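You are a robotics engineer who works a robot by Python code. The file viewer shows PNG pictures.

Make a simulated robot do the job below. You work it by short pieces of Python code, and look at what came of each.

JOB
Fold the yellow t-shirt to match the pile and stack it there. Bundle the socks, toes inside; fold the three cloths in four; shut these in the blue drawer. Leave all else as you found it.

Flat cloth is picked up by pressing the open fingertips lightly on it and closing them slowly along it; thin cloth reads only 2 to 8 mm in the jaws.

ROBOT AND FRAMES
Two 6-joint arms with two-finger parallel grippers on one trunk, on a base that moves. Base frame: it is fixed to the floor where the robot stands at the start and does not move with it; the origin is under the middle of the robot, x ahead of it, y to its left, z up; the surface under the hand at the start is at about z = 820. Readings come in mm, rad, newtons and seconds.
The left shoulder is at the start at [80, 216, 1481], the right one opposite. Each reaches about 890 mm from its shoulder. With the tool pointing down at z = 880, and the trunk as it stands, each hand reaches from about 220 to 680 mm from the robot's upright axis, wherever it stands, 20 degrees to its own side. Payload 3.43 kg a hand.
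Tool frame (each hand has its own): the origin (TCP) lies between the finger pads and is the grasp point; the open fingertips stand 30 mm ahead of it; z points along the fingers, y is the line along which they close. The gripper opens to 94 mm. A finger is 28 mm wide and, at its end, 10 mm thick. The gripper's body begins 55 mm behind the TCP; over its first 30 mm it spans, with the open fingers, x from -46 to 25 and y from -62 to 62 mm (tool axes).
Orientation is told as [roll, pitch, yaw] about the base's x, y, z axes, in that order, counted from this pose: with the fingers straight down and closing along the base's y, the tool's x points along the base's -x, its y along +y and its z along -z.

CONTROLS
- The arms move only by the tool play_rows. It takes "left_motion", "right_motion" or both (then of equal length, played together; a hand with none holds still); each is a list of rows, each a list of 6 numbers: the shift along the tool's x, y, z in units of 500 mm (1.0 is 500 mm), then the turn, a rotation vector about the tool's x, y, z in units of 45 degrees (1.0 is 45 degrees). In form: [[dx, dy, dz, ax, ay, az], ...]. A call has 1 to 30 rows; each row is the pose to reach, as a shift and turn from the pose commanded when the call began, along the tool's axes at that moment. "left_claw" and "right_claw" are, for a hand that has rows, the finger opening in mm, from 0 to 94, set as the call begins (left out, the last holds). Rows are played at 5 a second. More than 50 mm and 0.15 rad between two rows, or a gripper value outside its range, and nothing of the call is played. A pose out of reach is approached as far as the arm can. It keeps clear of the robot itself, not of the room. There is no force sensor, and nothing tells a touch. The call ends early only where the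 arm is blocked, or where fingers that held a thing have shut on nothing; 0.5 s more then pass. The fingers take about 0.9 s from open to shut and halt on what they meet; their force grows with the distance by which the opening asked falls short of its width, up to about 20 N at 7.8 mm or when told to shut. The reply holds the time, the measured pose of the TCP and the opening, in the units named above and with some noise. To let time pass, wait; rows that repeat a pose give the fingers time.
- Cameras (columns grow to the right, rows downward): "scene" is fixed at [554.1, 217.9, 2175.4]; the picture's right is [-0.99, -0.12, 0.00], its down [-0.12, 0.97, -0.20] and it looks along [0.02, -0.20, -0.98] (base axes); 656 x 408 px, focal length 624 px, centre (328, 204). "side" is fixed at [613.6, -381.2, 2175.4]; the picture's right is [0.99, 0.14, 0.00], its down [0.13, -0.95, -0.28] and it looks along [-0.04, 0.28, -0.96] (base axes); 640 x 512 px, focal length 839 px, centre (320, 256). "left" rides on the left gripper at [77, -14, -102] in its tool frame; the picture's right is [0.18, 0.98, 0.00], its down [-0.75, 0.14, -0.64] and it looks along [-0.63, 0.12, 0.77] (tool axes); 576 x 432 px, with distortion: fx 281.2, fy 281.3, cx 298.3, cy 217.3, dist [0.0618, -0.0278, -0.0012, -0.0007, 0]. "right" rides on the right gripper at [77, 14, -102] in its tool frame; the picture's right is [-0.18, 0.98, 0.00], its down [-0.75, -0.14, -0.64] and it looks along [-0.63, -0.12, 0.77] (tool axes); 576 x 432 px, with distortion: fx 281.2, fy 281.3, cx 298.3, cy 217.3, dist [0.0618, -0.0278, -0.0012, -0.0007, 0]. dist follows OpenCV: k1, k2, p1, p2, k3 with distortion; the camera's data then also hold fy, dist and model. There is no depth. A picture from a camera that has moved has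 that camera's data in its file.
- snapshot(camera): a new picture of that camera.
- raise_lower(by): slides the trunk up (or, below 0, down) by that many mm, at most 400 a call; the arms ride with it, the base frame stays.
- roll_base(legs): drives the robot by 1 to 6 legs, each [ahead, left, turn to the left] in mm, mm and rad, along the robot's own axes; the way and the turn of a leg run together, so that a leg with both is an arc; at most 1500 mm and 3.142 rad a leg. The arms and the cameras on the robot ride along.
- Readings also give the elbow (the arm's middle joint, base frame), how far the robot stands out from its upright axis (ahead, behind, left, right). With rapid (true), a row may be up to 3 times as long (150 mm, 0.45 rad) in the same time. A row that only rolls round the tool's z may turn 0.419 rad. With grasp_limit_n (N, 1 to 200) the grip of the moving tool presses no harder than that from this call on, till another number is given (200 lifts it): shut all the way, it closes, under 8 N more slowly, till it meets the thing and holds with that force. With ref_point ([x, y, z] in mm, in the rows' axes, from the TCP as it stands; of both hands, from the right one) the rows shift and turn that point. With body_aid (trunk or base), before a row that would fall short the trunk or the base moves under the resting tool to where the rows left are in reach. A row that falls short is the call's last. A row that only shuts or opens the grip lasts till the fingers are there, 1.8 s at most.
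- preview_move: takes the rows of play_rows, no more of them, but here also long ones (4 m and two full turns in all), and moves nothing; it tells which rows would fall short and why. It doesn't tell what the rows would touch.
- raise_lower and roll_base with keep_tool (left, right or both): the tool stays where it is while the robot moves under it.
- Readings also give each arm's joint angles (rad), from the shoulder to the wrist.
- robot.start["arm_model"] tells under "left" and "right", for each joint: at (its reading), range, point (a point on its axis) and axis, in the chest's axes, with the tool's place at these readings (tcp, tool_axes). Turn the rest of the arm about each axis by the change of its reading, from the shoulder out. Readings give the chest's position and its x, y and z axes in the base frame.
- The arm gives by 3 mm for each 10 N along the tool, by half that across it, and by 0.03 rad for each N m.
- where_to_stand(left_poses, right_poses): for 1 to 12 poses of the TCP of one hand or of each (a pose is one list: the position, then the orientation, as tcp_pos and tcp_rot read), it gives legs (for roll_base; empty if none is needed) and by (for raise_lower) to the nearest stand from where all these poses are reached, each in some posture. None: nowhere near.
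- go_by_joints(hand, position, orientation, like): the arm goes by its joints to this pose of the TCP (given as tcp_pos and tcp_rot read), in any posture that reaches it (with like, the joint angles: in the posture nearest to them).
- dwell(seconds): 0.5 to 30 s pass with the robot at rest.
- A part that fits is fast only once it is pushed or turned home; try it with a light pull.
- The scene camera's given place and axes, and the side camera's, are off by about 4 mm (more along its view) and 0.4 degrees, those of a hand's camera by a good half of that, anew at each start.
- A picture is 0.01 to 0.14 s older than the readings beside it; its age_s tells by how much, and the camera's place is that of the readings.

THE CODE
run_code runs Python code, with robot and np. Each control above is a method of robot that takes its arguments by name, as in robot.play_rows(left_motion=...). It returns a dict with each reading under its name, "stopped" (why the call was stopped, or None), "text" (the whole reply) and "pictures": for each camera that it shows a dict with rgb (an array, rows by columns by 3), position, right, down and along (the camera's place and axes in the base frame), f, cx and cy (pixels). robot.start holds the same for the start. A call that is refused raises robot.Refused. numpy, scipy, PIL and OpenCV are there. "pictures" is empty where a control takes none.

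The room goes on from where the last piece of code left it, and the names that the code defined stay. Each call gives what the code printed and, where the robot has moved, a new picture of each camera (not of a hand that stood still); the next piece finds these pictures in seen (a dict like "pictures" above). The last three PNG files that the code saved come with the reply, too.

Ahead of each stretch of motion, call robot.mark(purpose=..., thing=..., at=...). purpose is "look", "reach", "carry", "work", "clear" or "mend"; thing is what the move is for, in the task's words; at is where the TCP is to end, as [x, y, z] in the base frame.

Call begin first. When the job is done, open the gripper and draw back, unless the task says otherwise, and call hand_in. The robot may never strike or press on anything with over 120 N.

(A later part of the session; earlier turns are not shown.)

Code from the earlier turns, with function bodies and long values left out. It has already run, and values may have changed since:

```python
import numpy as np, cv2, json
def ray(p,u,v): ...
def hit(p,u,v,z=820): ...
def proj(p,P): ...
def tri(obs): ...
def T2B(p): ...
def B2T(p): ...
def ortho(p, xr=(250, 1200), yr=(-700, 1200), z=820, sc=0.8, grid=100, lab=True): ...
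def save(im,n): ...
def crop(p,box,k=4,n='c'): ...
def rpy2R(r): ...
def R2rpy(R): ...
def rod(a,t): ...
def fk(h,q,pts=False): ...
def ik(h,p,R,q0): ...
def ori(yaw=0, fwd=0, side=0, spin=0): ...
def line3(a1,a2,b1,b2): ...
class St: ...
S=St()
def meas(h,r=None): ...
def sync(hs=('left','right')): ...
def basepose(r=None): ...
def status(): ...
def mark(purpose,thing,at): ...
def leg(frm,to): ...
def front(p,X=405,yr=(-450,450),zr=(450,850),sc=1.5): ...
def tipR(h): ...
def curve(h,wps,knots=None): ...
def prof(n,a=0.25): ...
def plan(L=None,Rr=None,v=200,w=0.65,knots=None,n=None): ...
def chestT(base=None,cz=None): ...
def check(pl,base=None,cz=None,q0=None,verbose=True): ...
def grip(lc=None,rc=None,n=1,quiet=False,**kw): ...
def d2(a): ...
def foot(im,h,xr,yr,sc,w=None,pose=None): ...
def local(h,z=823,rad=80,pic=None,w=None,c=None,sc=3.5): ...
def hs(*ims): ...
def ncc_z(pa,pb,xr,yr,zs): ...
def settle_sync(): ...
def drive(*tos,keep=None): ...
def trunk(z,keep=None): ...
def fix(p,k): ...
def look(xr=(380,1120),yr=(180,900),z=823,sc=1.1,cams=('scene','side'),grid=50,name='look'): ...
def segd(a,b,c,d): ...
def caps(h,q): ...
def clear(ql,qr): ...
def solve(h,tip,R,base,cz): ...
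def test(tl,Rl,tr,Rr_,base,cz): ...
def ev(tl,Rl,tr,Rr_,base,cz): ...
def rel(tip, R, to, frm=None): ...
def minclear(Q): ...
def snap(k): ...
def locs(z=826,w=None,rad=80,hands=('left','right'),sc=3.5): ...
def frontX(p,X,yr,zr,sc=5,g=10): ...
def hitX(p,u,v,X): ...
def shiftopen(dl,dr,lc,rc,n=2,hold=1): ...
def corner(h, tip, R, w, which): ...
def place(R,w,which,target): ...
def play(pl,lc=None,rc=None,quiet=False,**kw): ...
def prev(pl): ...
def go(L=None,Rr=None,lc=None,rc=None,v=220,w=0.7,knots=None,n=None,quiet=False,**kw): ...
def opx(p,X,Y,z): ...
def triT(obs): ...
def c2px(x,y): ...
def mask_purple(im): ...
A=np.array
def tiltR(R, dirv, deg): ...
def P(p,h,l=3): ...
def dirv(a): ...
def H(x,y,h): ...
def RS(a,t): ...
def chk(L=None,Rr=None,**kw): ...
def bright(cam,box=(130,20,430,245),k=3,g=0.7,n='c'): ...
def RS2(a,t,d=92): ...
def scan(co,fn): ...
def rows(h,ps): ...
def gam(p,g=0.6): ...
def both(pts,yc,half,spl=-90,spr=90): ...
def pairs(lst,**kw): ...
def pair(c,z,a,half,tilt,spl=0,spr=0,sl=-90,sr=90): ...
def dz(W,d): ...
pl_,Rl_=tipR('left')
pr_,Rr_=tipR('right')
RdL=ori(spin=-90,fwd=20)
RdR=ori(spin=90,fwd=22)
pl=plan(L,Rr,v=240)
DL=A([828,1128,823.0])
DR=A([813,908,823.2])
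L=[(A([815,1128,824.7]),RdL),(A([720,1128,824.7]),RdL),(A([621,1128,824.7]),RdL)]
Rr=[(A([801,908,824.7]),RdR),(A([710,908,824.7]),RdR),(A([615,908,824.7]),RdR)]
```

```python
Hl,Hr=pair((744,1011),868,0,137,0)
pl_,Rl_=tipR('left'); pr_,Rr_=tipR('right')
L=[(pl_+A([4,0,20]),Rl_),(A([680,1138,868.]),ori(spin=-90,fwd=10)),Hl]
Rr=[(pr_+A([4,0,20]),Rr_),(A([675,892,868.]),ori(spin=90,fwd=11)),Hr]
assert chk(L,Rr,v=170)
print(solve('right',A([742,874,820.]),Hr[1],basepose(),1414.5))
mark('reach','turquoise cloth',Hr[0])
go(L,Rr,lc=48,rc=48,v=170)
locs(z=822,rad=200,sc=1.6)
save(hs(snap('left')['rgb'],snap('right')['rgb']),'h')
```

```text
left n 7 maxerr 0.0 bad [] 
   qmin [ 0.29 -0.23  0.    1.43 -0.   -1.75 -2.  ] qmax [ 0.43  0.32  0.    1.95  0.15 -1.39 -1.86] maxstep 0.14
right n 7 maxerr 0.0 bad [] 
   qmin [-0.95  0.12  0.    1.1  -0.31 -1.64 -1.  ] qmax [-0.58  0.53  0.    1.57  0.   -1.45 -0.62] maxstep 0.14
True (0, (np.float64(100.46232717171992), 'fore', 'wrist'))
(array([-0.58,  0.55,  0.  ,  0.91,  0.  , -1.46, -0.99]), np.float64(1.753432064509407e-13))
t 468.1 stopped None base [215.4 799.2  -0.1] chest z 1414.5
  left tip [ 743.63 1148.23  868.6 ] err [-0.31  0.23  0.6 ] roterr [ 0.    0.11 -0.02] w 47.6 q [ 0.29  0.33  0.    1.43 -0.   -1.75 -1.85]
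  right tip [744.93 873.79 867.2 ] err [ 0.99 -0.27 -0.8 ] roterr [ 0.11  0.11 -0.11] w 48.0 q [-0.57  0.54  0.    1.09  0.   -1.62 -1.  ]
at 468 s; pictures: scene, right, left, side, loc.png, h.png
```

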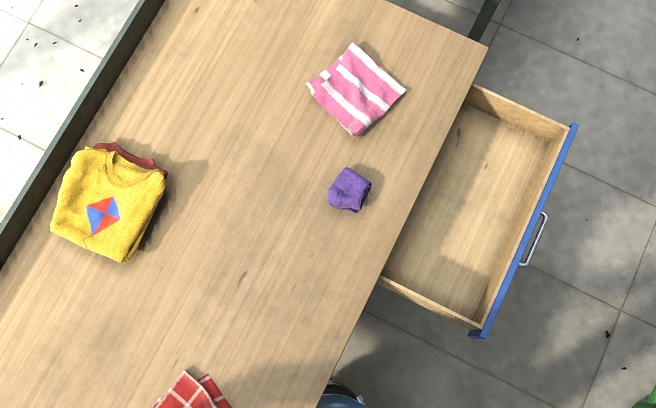

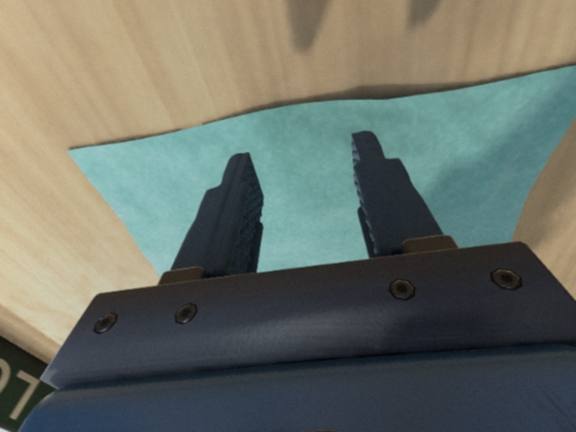

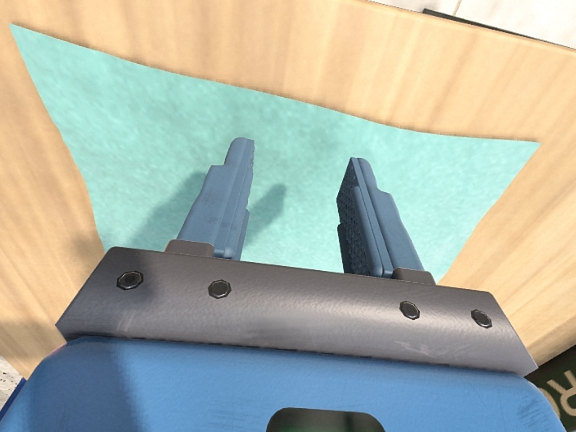

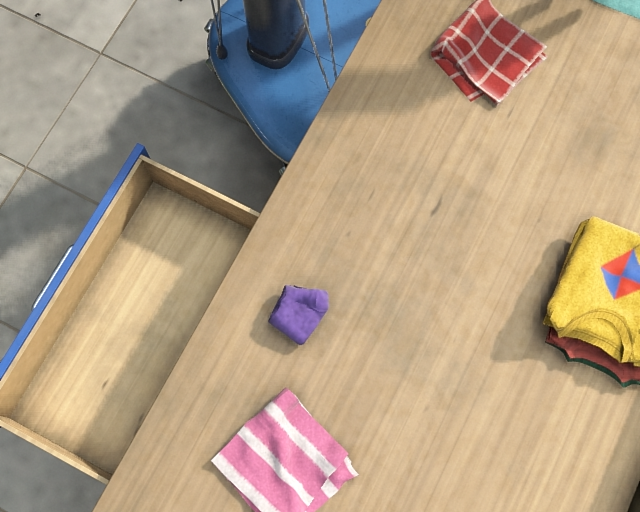

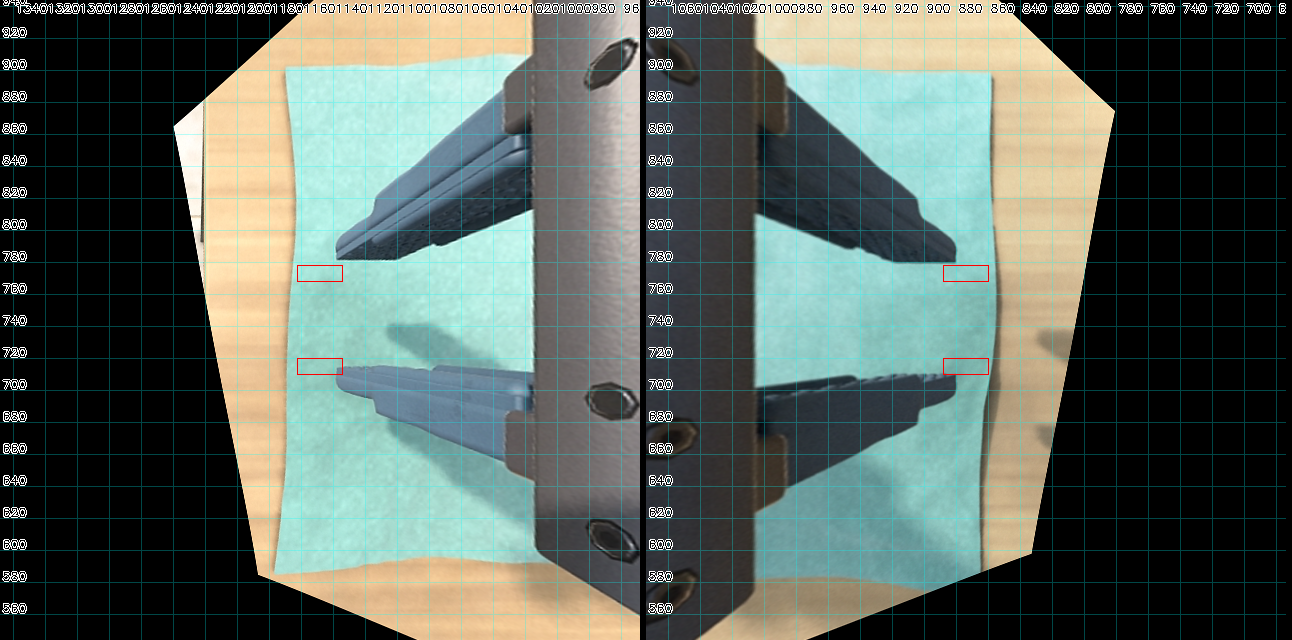

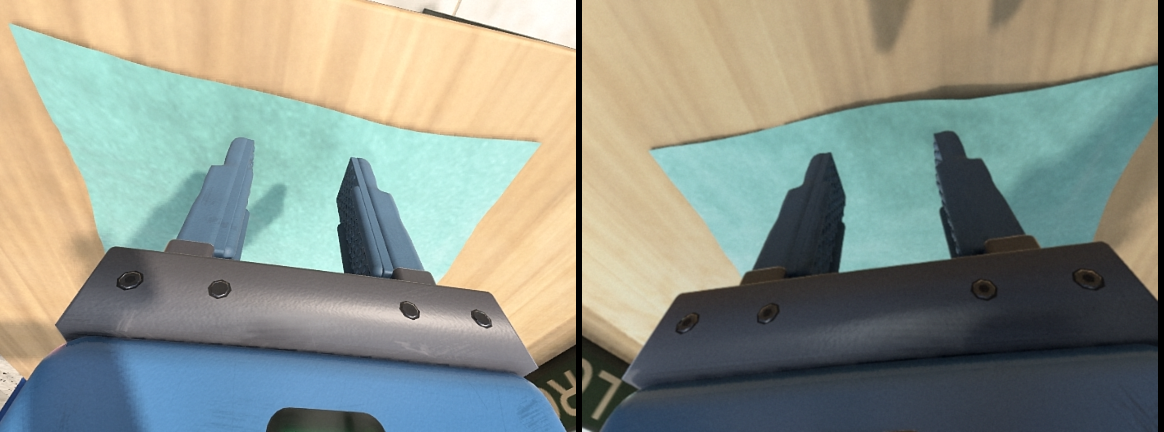

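```python
PL=A([742,1146.5,820.3]); PR=A([742,873.5,820.3])
mark('reach','turquoise cloth',PR)
go([(PL,Hl[1])],[(PR,Hr[1])],v=80)
mark('work','turquoise cloth',PR)
grip(0,0,grasp_limit_n=7.6)
save(hs(snap('left')['rgb'],snap('right')['rgb']),'h')
locs(z=822,rad=200,sc=1.6)
```

```text
t 469.3 stopped None base [215.4 799.2  -0.1] chest z 1414.7
  left tip [ 741.62 1147.12  821.9 ] err [-0.44  0.56  1.6 ] roterr [ 0.11 -0.11  0.09] w 47.6 q [ 0.29  0.32  0.    1.29  0.   -1.61 -1.85]
  right tip [743.34 873.89 821.4 ] err [1.28 0.27 1.1 ] roterr [ 0.23 -0.11 -0.11] w 48.0 q [-0.57  0.56  0.    0.9   0.   -1.46 -1.  ]
t 473.3 stopped None base [215.4 799.2  -0.1] chest z 1414.6
  left tip [ 741.49 1146.6   821.8 ] err [-0.66 -0.05  1.5 ] roterr [ 0.29 -0.29  0.09] w 2.4 q [ 0.28  0.31  0.    1.29 -0.   -1.6  -1.85]
  right tip [742.7  874.14 821.3 ] err [0.64 0.58 1.  ] roterr [ 0.11 -0.11 -0.11] w 2.4 q [-0.57  0.56  0.    0.91  0.   -1.46 -1.  ]
at 473 s; pictures: scene, right, left, side, h.png, loc.png
```

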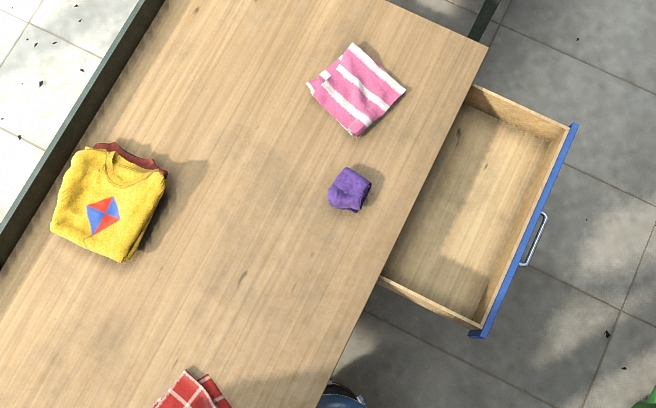

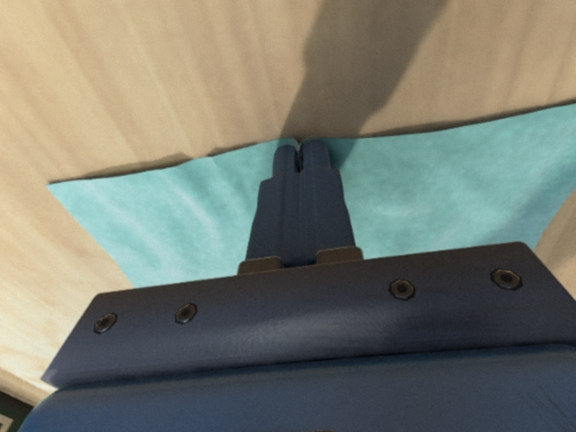

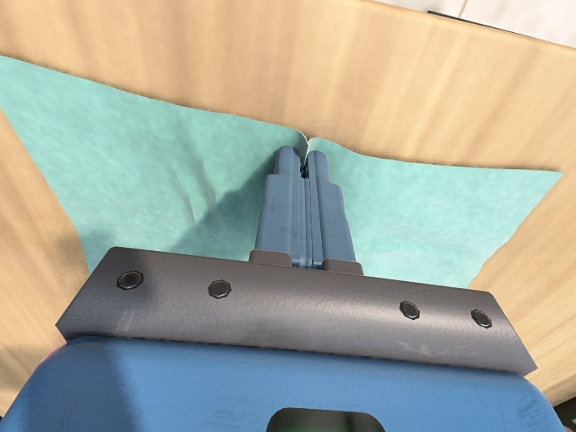

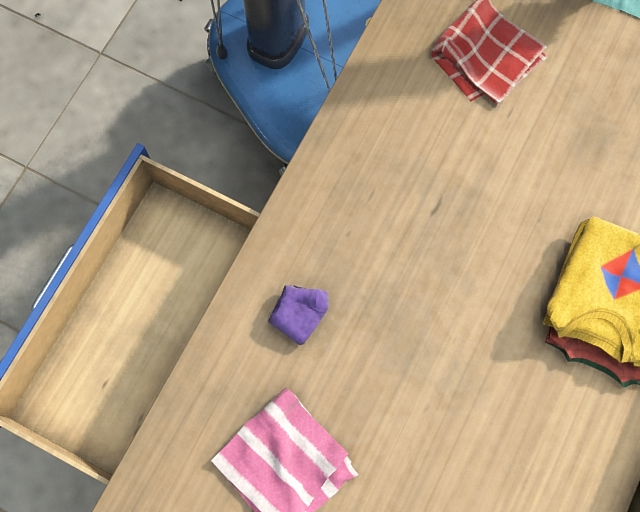

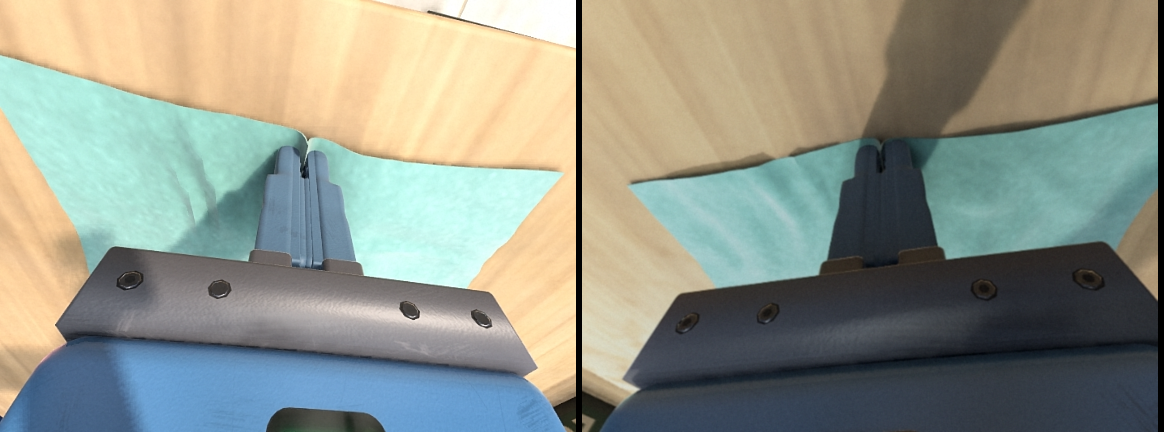

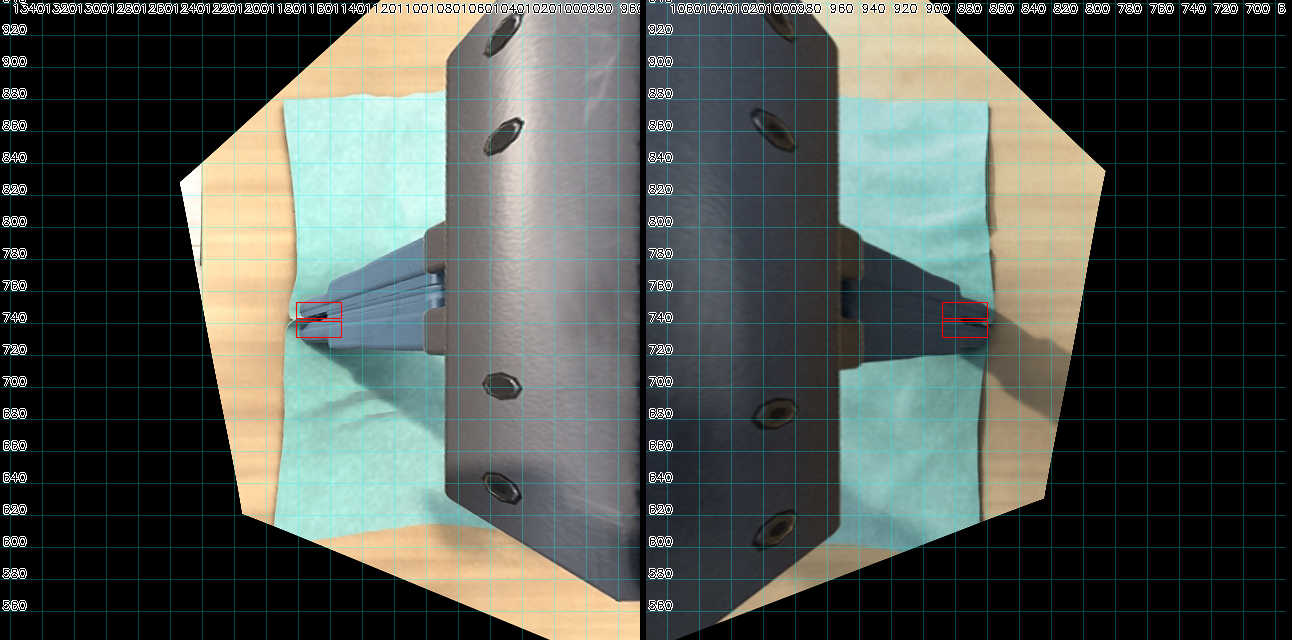

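```python
c0=(742,1010)
up=[(c0,860,0,136,2,0,0),((744,1012),935,3,136,8,3,3),((755,1022),992,16,136,16,7,6),((783,1050),1002,42,136,23,9,9)]
dn=[((766,1035),975,42,136,24,9,8),((693,969),887,42,136,25,7,6),((650,930),833,42,136,27,6,6)]
L,Rr=pairs(up+dn)
print(chk(L,Rr,v=170))
H=pair((700,977),868,-47,66,0,0,8)
for h,(p,R) in zip(('left','right'),H): print(solve(h,p-A([0,0,46]),R,basepose(),1414.5))
for cc,z,a,t in (((800,985),990,5,29),((640,965),837,5,27)):
    for h,(p,R) in zip(('left','right'),pair(cc,z,a,63.5,t,6,8)): print(solve(h,p,R,basepose(),1414.5))
```

```text
left n 22 maxerr 0.0 bad [] 
   qmin [-0.21 -0.51  0.    1.32 -0.33 -1.92 -1.86] qmax [ 0.4   0.31  0.    2.21  0.16 -1.21 -0.59] maxstep 0.13
right n 22 maxerr 0.0 bad [] 
   qmin [-0.59  0.16  0.    0.96 -0.02 -1.74 -1.99] qmax [-0.39  0.8   0.    1.49  0.27 -1.22 -0.99] maxstep 0.16
True (1, (np.float64(167.13260690327388), 'fore', 'wrist'))
True
(array([ 0.02,  0.27,  0.  ,  1.35, -0.  , -1.63, -2.41]), np.float64(2.56057431570394e-13))
(array([-0.78,  0.32,  0.  ,  1.29, -0.  , -1.46,  0.02]), np.float64(5.90395442717561e-13))
(array([ 0.13,  0.16,  0.  ,  1.95,  0.12, -1.61, -1.6 ]), np.float64(1.2184940820194335e-13))
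(array([-0.64,  0.45,  0.  ,  1.52, -0.13, -1.46, -1.08]), np.float64(2.5514794011609763e-13))
(array([ 0.12, -0.34,  0.  ,  1.98,  0.13, -1.17, -1.65]), np.float64(1.649464370120857e-13))
(array([-0.84,  0.04,  0.  ,  1.61, -0.22, -1.22, -0.82]), np.float64(3.059058233761779e-13))
at 473 s; pictures: none, as the robot has not moved
```

```python
L,Rr=pairs(up+dn); assert prev(plan(L,Rr,v=170))
L,Rr=pairs(up)
mark('work','turquoise cloth',Rr[-1][0])
go(L,Rr,lc=0,rc=0,v=160,grasp_limit_n=200)
save(hs(snap('left')['rgb'],snap('right')['rgb']),'h')
```

```text
t 476.4 stopped None base [215.4 799.2  -0.1] chest z 1414.5
  left tip [ 691.97 1151.66 1002.24] err [-0.06  0.59  0.22] roterr [ 0.02 -0.07 -0.02] w 2.0 q [ 0.33  0.03  0.    2.19 -0.01 -1.79 -1.2 ]
  right tip [ 874.32  948.67 1001.31] err [ 0.35 -0.23 -0.68] roterr [-0.1  -0.03  0.19] w 2.4 q [-0.47  0.8   0.    0.96  0.26 -1.42 -1.86]
at 477 s; pictures: scene, right, left, side, h.png
```

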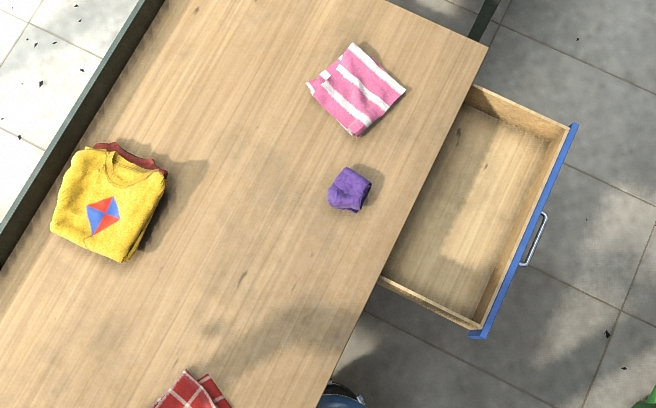

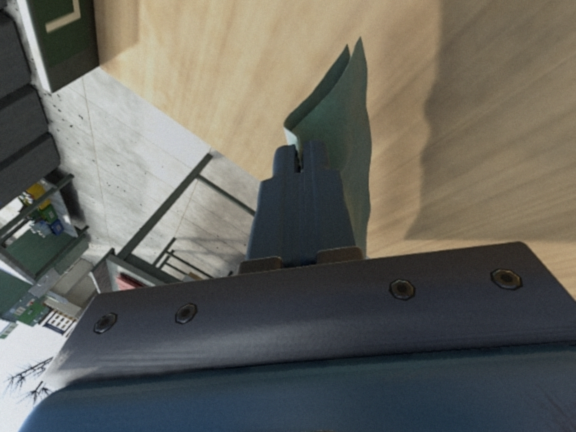

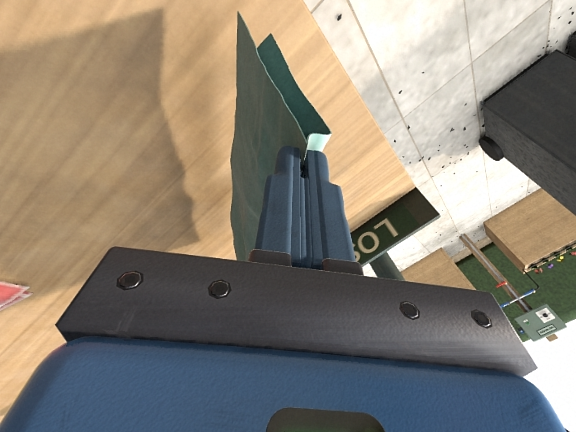

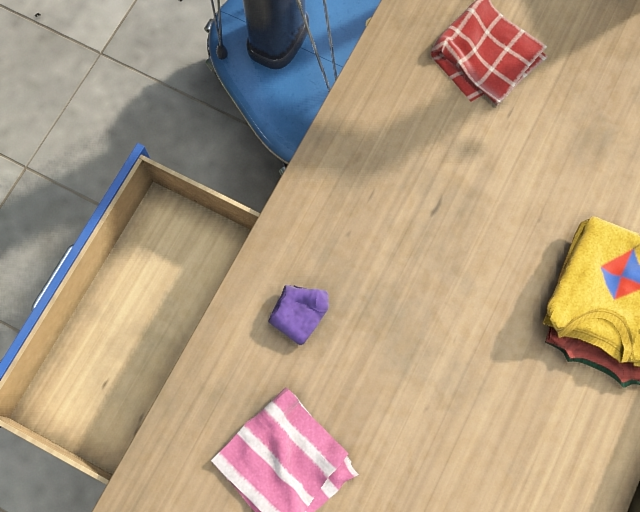

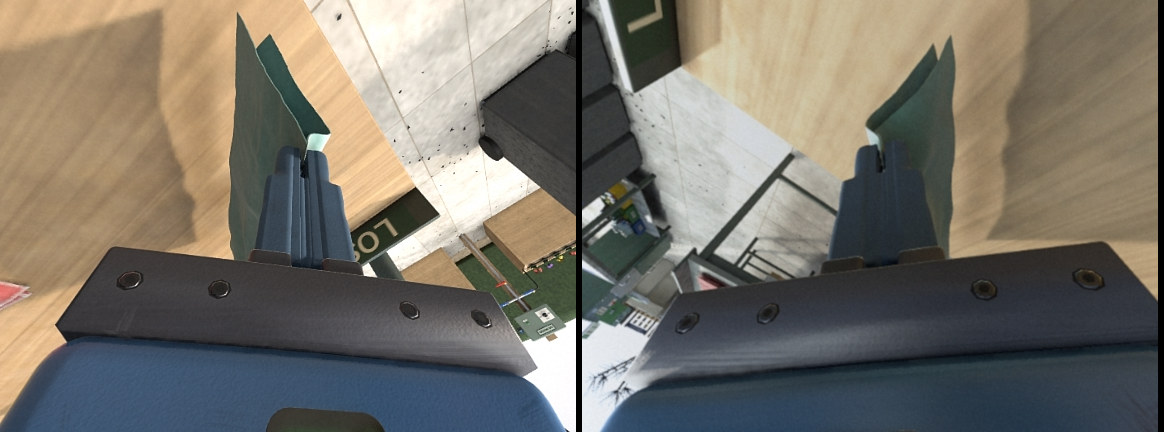

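```python
L,Rr=pairs(dn)
mark('work','turquoise cloth',Rr[-1][0])
go(L,Rr,v=130)
save(hs(snap('left')['rgb'],snap('right')['rgb']),'h')
locs(z=824,rad=190,sc=1.6)
pl_,Rl_=tipR('left'); pr_,Rr_=tipR('right')
Hl,Hr=pair((700,977),868,-47,66,0,0,8)
L=[(pl_-32*Rl_[:,2],Rl_),(A([643,1075,892.]),ori(spin=-90,fwd=8)),Hl]
Rr=[(pr_-32*Rr_[:,2],Rr_),(A([698,865,892.]),ori(spin=88,fwd=8)),Hr]
print(chk(L,Rr,v=200)); print(prev(plan(L,Rr,v=200)))
```

```text
t 480.9 stopped None base [215.4 799.2  -0.1] chest z 1414.5
  left tip [ 559.09 1031.55  832.82] err [ 0.07  0.52 -0.18] roterr [-0.14 -0.08  0.13] w 2.0 q [-0.21 -0.51  0.    2.07 -0.33 -1.21 -0.58]
  right tip [741.26 828.35 833.08] err [ 0.22 -0.47  0.12] roterr [-0.19  0.01 -0.2 ] w 2.4 q [-0.38  0.17  0.    1.45  0.27 -1.22 -1.98]
left n 17 maxerr 0.0 bad [] 
   qmin [-0.27 -0.55  0.    1.49 -0.34 -1.82 -2.41] qmax [ 0.19  0.28  0.    2.23  0.03 -1.24 -0.55] maxstep 0.24
right n 17 maxerr 0.0 bad [] 
   qmin [-0.78  0.12  0.    1.43 -0.08 -1.71 -1.98] qmax [-0.37  0.32  0.    1.65  0.27 -1.25  0.02] maxstep 0.16
True (16, (np.float64(16.67779393205575), 'fore', 'wrist'))
True
True
at 481 s; pictures: scene, right, left, side, h.png, loc.png
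```

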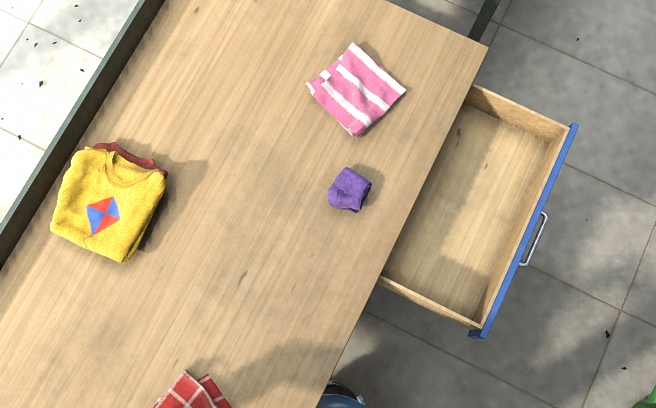

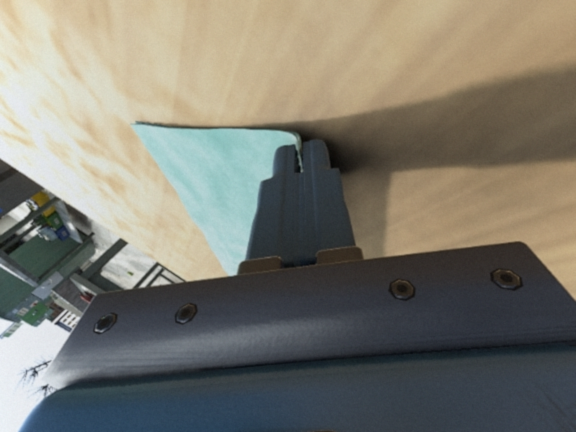

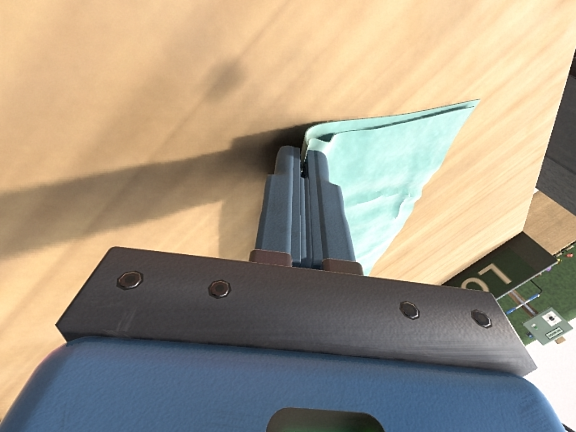

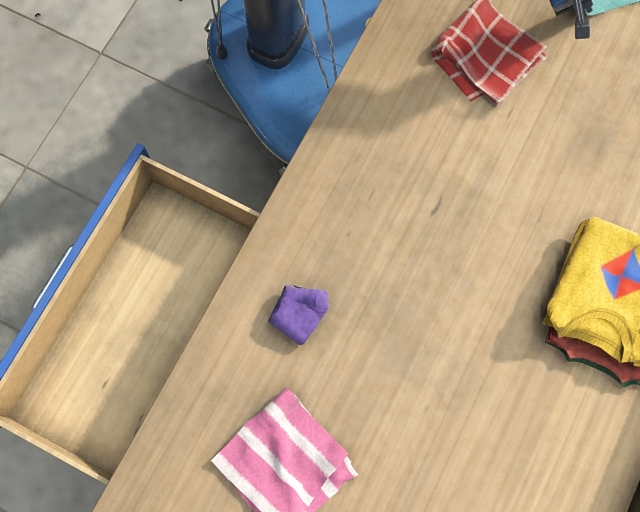

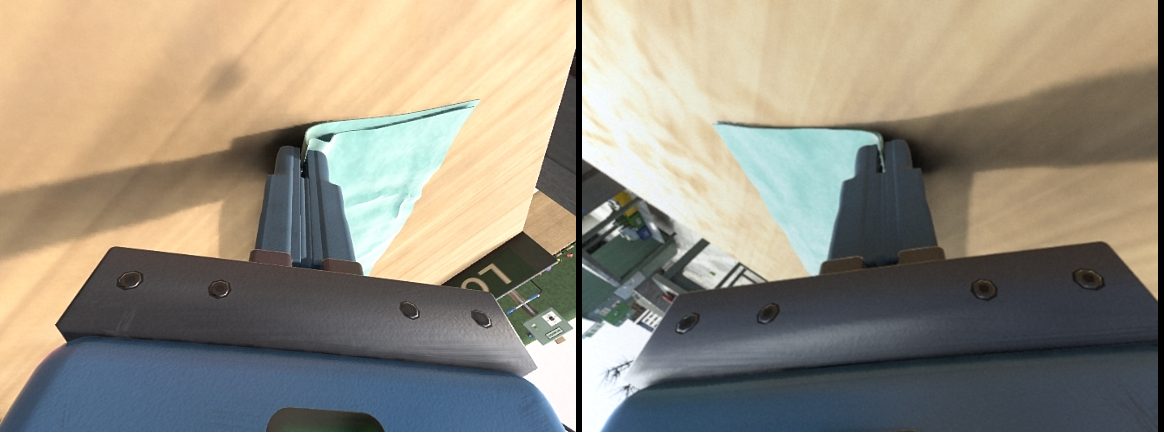

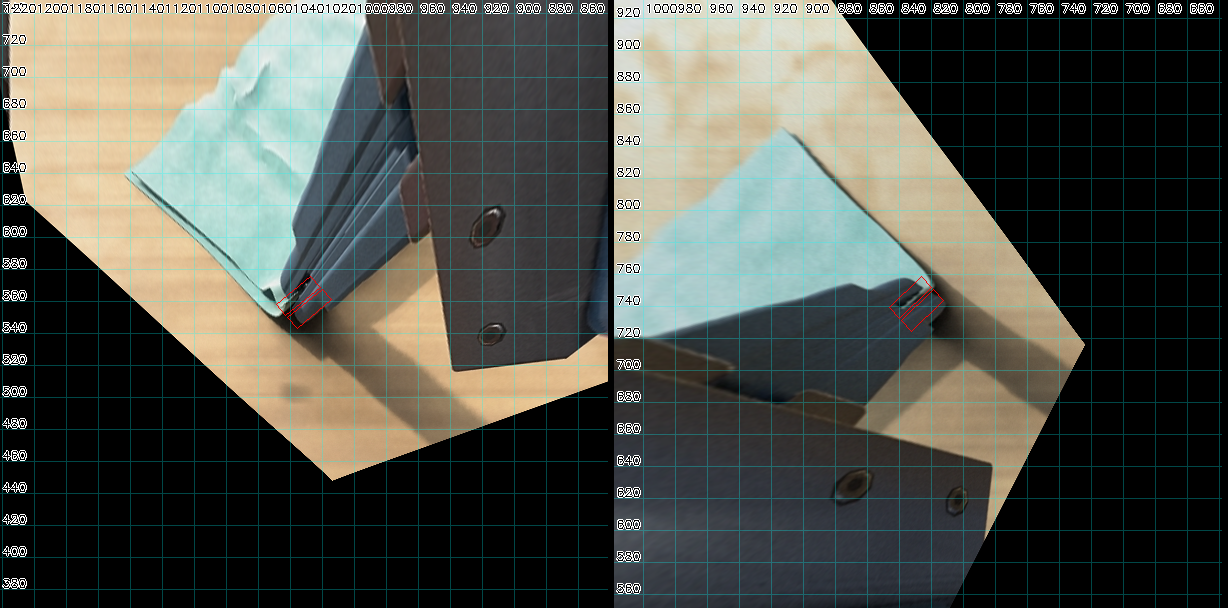

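```python
def clr(Wl,Wr):
    ql=solve('left',*Wl,basepose(),1414.5); qr=solve('right',*Wr,basepose(),1414.5)
    return np.round(ql[0],2),np.round(qr[0],2),round(ql[1]+qr[1],1),minclear({'left':[ql[0]],'right':[qr[0]]})
for c,a,spl,spr in (((700,970),-47,0,8),((700,970),-47,5,12),((700,970),-47,8,14),((680,935),-35,0,8),((680,935),-35,3,10),((670,920),-28,0,8)):
    Wl,Wr=pair(c,822,a,57,0,spl,spr); Wr=(Wr[0]+A([0,0,30]),Wr[1])
    try: print(c,a,spl,spr,clr(Wl,Wr))
    except Exception as e: print(e); break
```

```text
(700, 970) -47 0 8 (array([-0.01,  0.25,  0.  ,  1.38,  0.  , -1.64, -2.38]), array([-0.77,  0.32,  0.  ,  1.37, -0.  , -1.55,  0.01]), np.float64(0.0), (0, (np.float64(8.930865560356324), 'fore', 'hand')))
(700, 970) -47 5 12 (array([ 0.02,  0.3 ,  0.  ,  1.31,  0.06, -1.68, -2.4 ]), array([-0.77,  0.28,  0.  ,  1.43, -0.  , -1.5 ,  0.01]), np.float64(0.0), (0, (np.float64(29.380694635776365), 'fore', 'hand')))
(700, 970) -47 8 14 (array([ 0.04,  0.33,  0.  ,  1.27,  0.09, -1.7 , -2.42]), array([-0.77,  0.25,  0.  ,  1.46, -0.  , -1.46,  0.01]), np.float64(0.0), (0, (np.float64(39.88135117955346), 'fore', 'hand')))
(680, 935) -35 0 8 (array([-0.08,  0.17,  0.  ,  1.49,  0.  , -1.66, -2.1 ]), array([-0.7 ,  0.22,  0.  ,  1.52,  0.04, -1.6 , -0.26]), np.float64(0.0), (0, (np.float64(32.47748251441712), 'fore', 'hand')))
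(680, 935) -35 3 10 (array([-0.05,  0.19,  0.  ,  1.47,  0.04, -1.69, -2.12]), array([-0.69,  0.2 ,  0.  ,  1.54,  0.05, -1.57, -0.27]), np.float64(0.0), (0, (np.float64(46.26476062704117), 'hand', 'body')))
(670, 920) -28 0 8 (array([-0.11,  0.13,  0.  ,  1.55,  0.  , -1.68, -1.95]), array([-0.66,  0.18,  0.  ,  1.57,  0.06, -1.62, -0.42]), np.float64(0.0), (0, (np.float64(36.080150350881055), 'hand', 'body')))
at 481 s; pictures: none, as the robot has not moved
```

```python
dn2=[((637,914),833,48,136,24,6,6),((624,899),833,54,136,21,6,6)]
L,Rr=pairs(dn2)
print(chk(L,Rr,v=90), prev(plan(L,Rr,v=90)))
print(L[-1][0],Rr[-1][0])
```

```text
left n 5 maxerr 0.0 bad [] 
   qmin [-0.54 -0.52  0.    2.08 -0.36 -1.46 -0.51] qmax [-0.26 -0.51  0.    2.11 -0.34 -1.24 -0.09] maxstep 0.12
right n 5 maxerr 0.0 bad [] 
   qmin [-0.38  0.17  0.    1.4   0.28 -1.38 -2.19] qmax [-0.36  0.23  0.    1.45  0.29 -1.24 -2.02] maxstep 0.05
True (4, (np.float64(174.08784229196772), 'wrist', 'fore'))
True True
[513.97 978.94 833.  ] [734.03 819.06 833.  ]
at 481 s; pictures: scene, side
```

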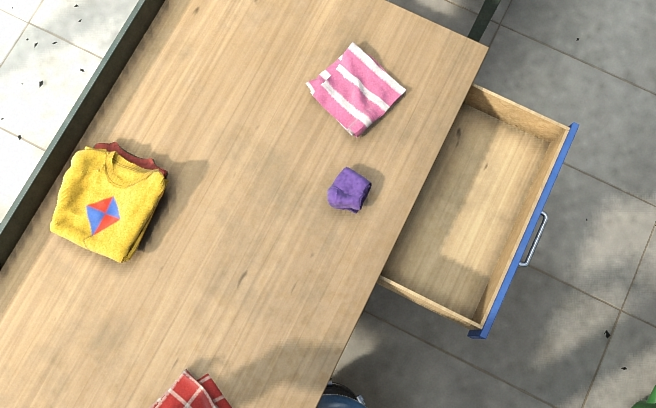

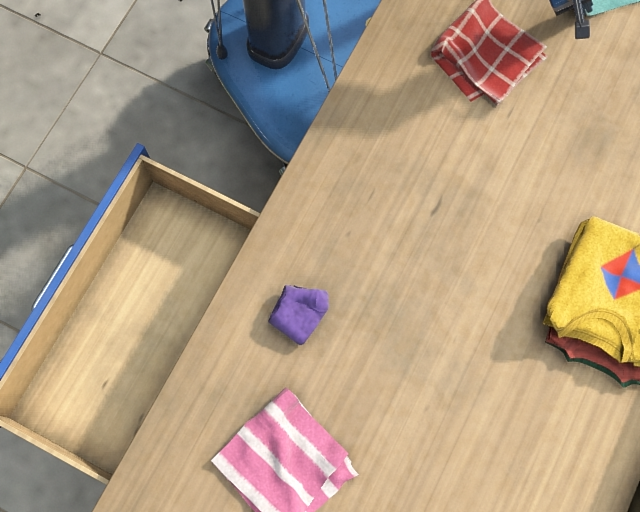

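```python
mark('work','turquoise cloth',Rr[-1][0])
go(L,Rr,v=90)
pl_,Rl_=tipR('left'); pr_,Rr_=tipR('right')
Hl,Hr=pair((664.5,955),868,-36,66,0,0,8)
L=[(pl_-32*Rl_[:,2],Rl_),(A([588,1040,892.]),ori(spin=-80,fwd=8)),Hl]
Rr=[(pr_-32*Rr_[:,2],Rr_),(A([683,845,892.]),ori(spin=99,fwd=8)),Hr]
assert chk(L,Rr,v=200) and prev(plan(L,Rr,v=200))
save(hs(snap('left')['rgb'],snap('right')['rgb']),'h0')
mark('clear','turquoise cloth',Rr[0][0])
grip(24,24,quiet=True)
mark('reach','turquoise cloth',Hr[0])
go(L,Rr,v=200)
locs(z=823,rad=200,sc=1.6)
save(hs(snap('left')['rgb'],snap('right')['rgb']),'h')
```

```text
t 482.4 stopped None base [215.4 799.2  -0.1] chest z 1414.5
  left tip [513.78 979.62 832.64] err [-0.22  0.73 -0.35] roterr [-0.03  0.   -0.24] w 2.0 q [-0.53 -0.51  0.    2.1  -0.35 -1.46 -0.1 ]
  right tip [734.53 818.21 832.83] err [ 0.52 -0.83 -0.15] roterr [-0.02  0.1  -0.17] w 2.4 q [-0.35  0.23  0.    1.39  0.29 -1.38 -2.2 ]
left n 17 maxerr 0.0 bad [] 
   qmin [-0.6  -0.53  0.    1.66 -0.36 -1.84 -2.18] qmax [ 0.1   0.15  0.    2.28  0.02 -1.49 -0.06] maxstep 0.27
right n 17 maxerr 0.0 bad [] 
   qmin [-0.75  0.19  0.    1.44 -0.08 -1.74 -2.19] qmax [-0.34  0.25  0.    1.64  0.29 -1.42 -0.19] maxstep 0.16
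True (16, (np.float64(41.17719246844143), 'fore', 'wrist'))
t 486.7 stopped None base [215.4 799.2  -0.1] chest z 1414.5
  left tip [ 703.69 1008.61  868.  ] err [0.44 0.07 0.  ] roterr [0.27 0.08 0.23] w 24.0 q [-0.02  0.16  0.    1.66 -0.01 -1.81 -2.18]
  right tip [626.06 901.52 867.7 ] err [ 0.36 -0.14 -0.31] roterr [ 0.13  0.05 -0.19] w 24.4 q [-0.75  0.2   0.    1.59  0.03 -1.65 -0.19]
at 487 s; pictures: scene, right, left, side, h0.png, loc.png, h.png
```

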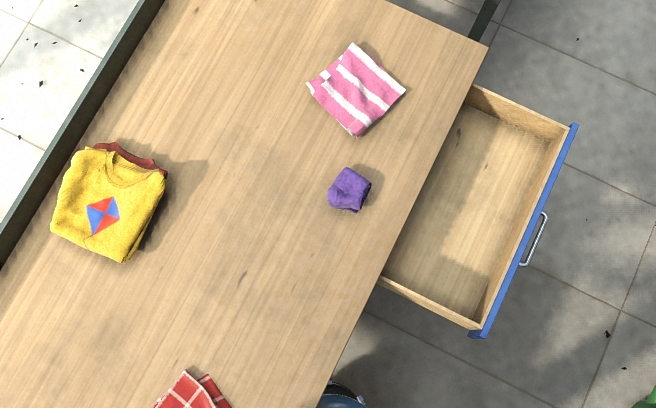

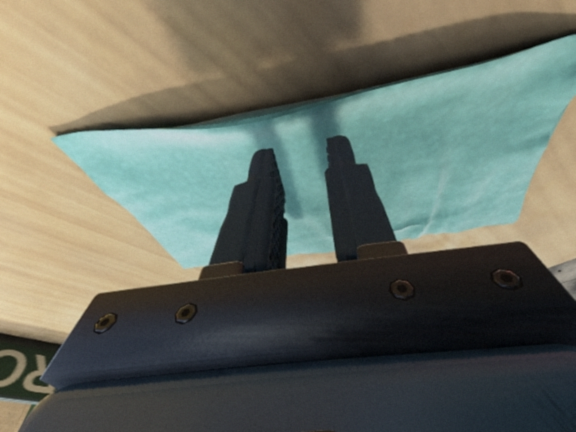

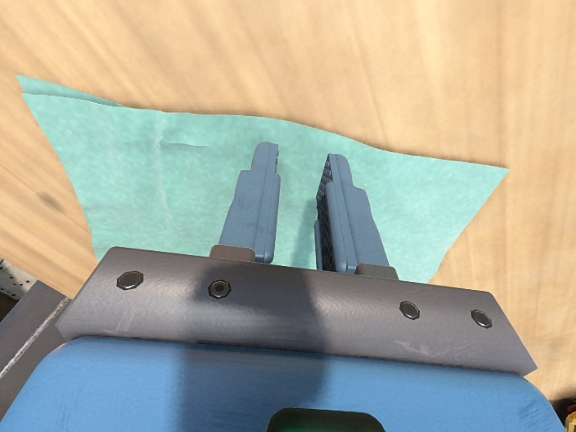

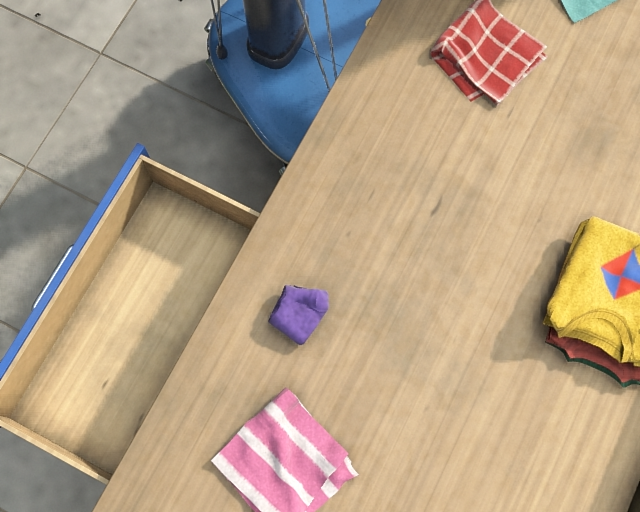

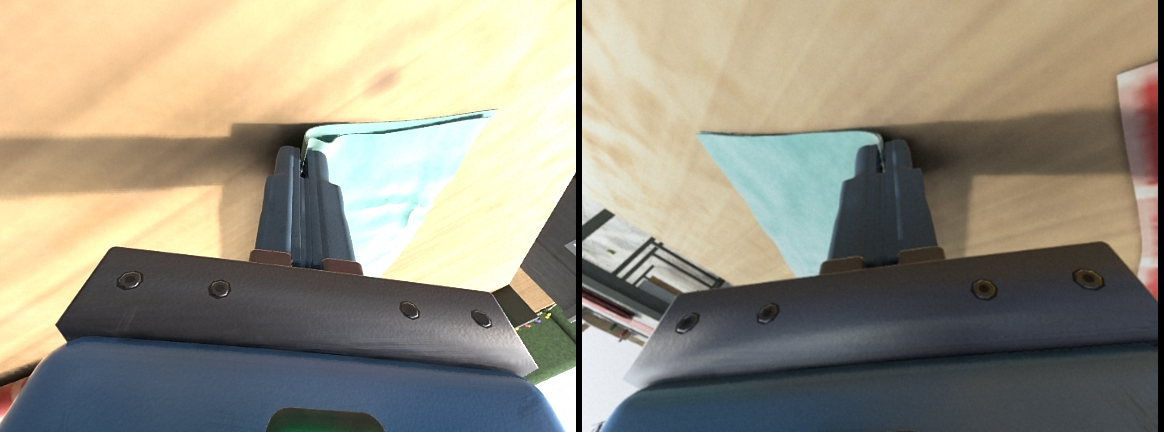

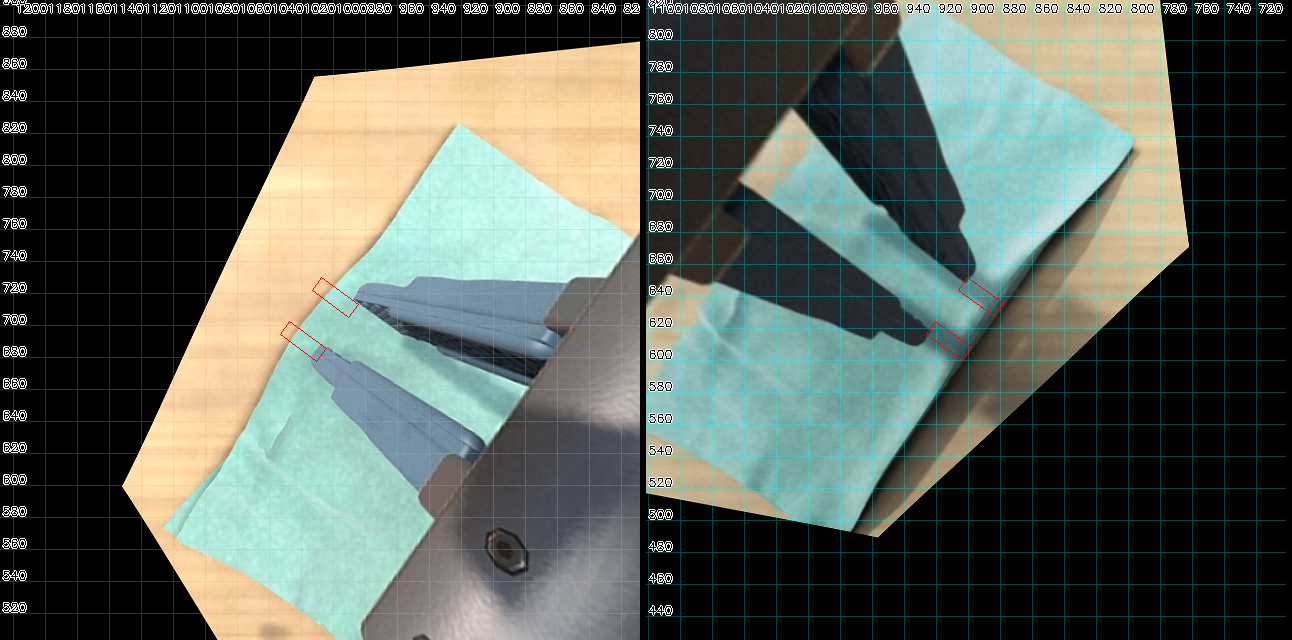

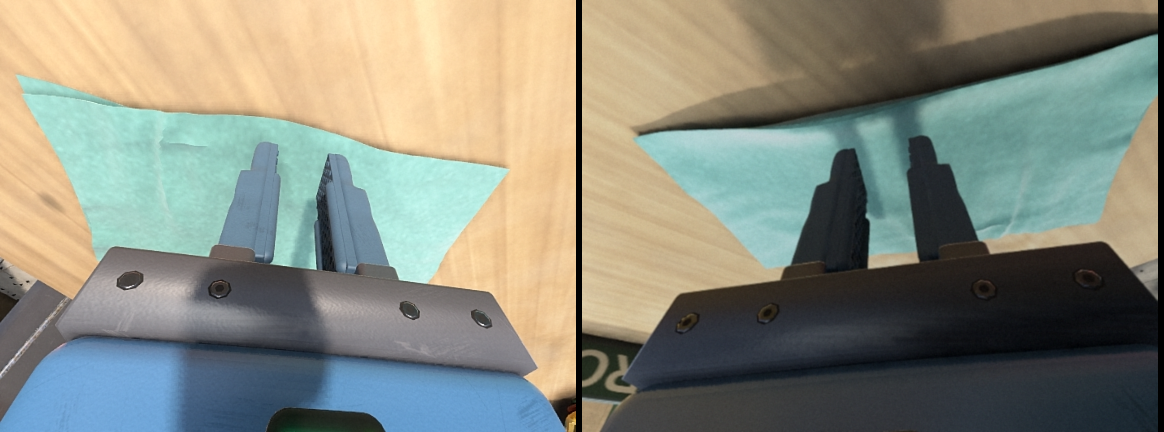

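```python
Rr2=tiltR(ori(spin=-35+90),dirv(55),-8)
PR=A([634,905.6,822.6])
mark('reach','turquoise cloth',PR)
go(None,[(PR+A([0,0,26]),Rr2),(PR,Rr2)],rc=50,v=50)
bright('right',box=(160,70,440,250),k=4,g=0.9,n='c')
save(hs(snap('left')['rgb'],snap('right')['rgb']),'h')
```

```text
t 488.2 stopped None base [215.4 799.2  -0.1] chest z 1414.6
  left tip [ 703.15 1008.81  868.5 ] err [-0.16  0.29  0.5 ] roterr [ 0.25 -0.04 -0.17] w 24.0 q [-0.02  0.15  0.    1.66 -0.   -1.81 -2.18]
  right tip [633.71 904.88 823.89] err [-0.26 -0.75  1.29] roterr [ 0.08  0.08 -0.16] w 50.4 q [-0.74  0.22  0.    1.42  0.03 -1.51 -0.22]
at 488 s; pictures: scene, right, side, c.png, h.png
```

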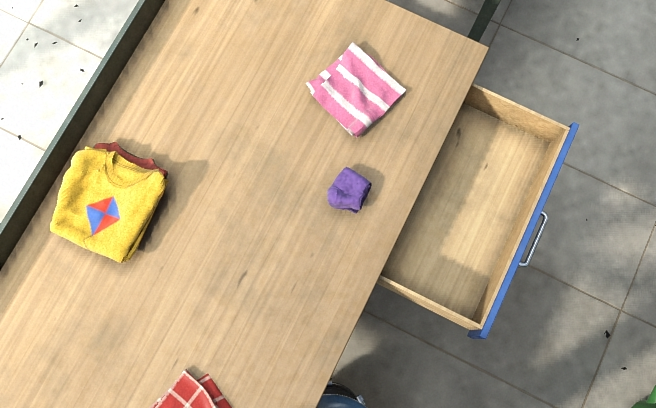

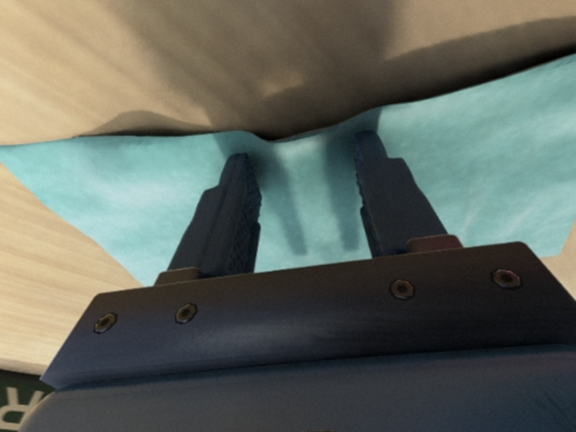

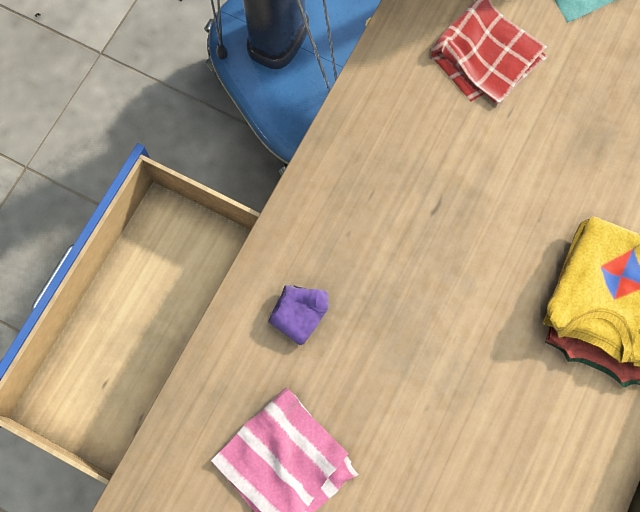

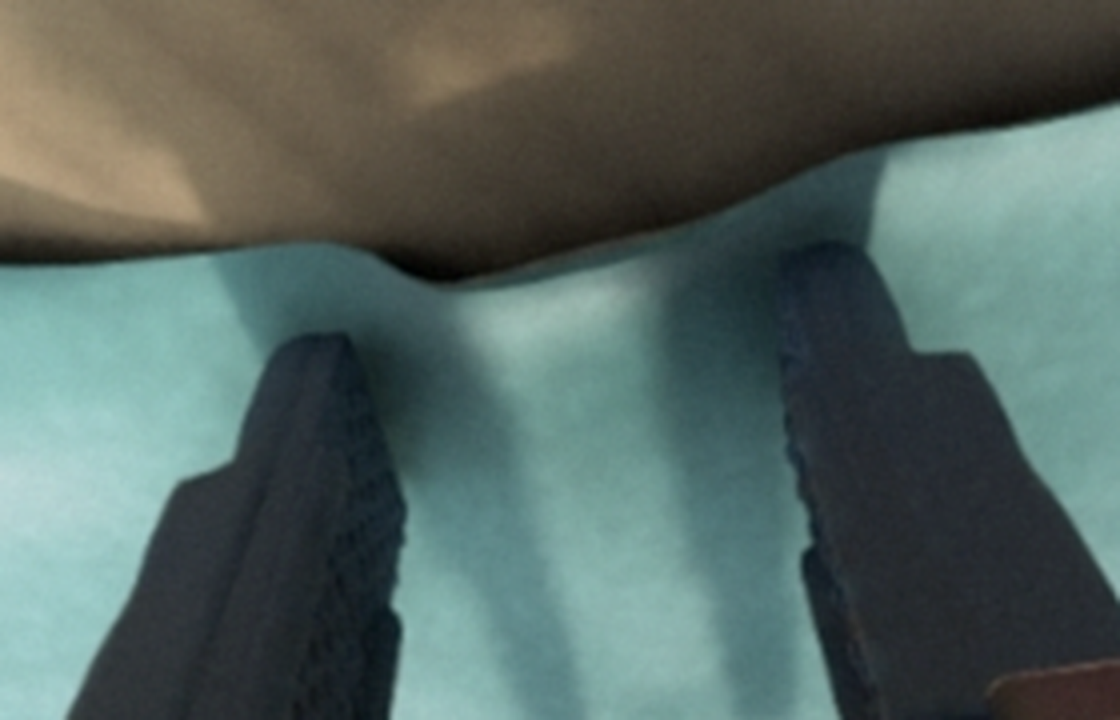

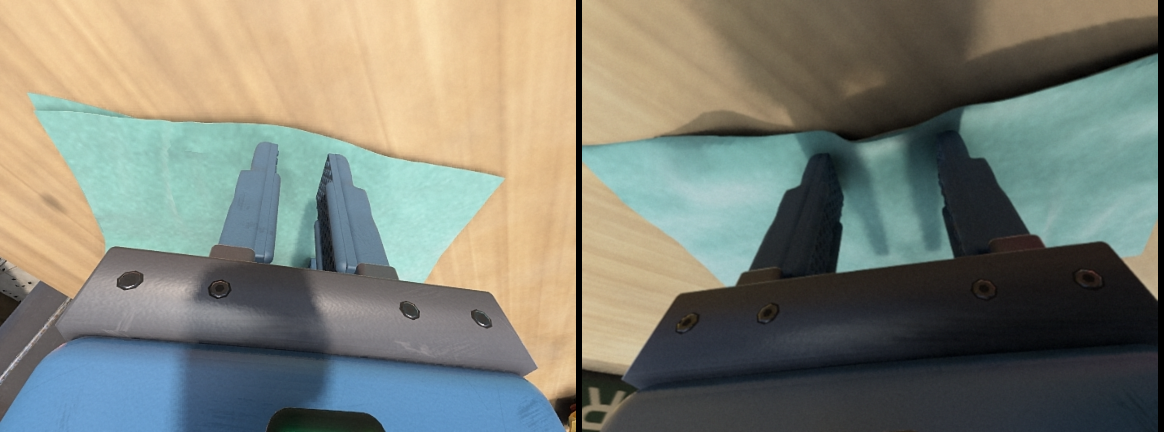

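```python
mark('work','turquoise cloth',PR+A([0,0,30]))
grip(None,0,grasp_limit_n=7.6)
bright('right',box=(160,70,440,250),k=4,g=0.9,n='c')
if S.r['right_grip_width']>1.5:
    pl_,Rl_=tipR('left')
    go([(pl_+A([-2,-2,-6]),Rl_)],[(PR+A([0,0,30]),Rr2)],lc=64,rc=0,v=50,grasp_limit_n=200)
save(hs(snap('left')['rgb'],snap('right')['rgb']),'h')
locs(z=823,rad=200,sc=1.6)
```

```text
t 492.0 stopped None base [215.4 799.2  -0.1] chest z 1414.5
  left tip [ 703.35 1008.8   868.2 ] err [0.06 0.26 0.2 ] roterr [ 0.29  0.   -0.17] w 24.0 q [-0.02  0.15  0.    1.66 -0.   -1.82 -2.18]
  right tip [634.66 905.28 823.79] err [ 0.62 -0.23  1.19] roterr [-0.17 -0.09 -0.03] w 2.0 q [-0.74  0.23  0.    1.42  0.03 -1.51 -0.22]
t 493.4 stopped None base [215.4 799.2  -0.1] chest z 1414.5
  left tip [ 701.26 1006.76  861.9 ] err [ 0.    0.27 -0.1 ] roterr [ 0.19  0.07 -0.17] w 64.0 q [-0.02  0.15  0.    1.65 -0.   -1.8  -2.18]
  right tip [634.45 904.85 852.38] err [ 0.43 -0.61 -0.21] roterr [-0.27 -0.02 -0.03] w 2.0 q [-0.74  0.23  0.    1.51  0.03 -1.6  -0.22]
at 493 s; pictures: scene, right, left, side, c.png, h.png, loc.png
```

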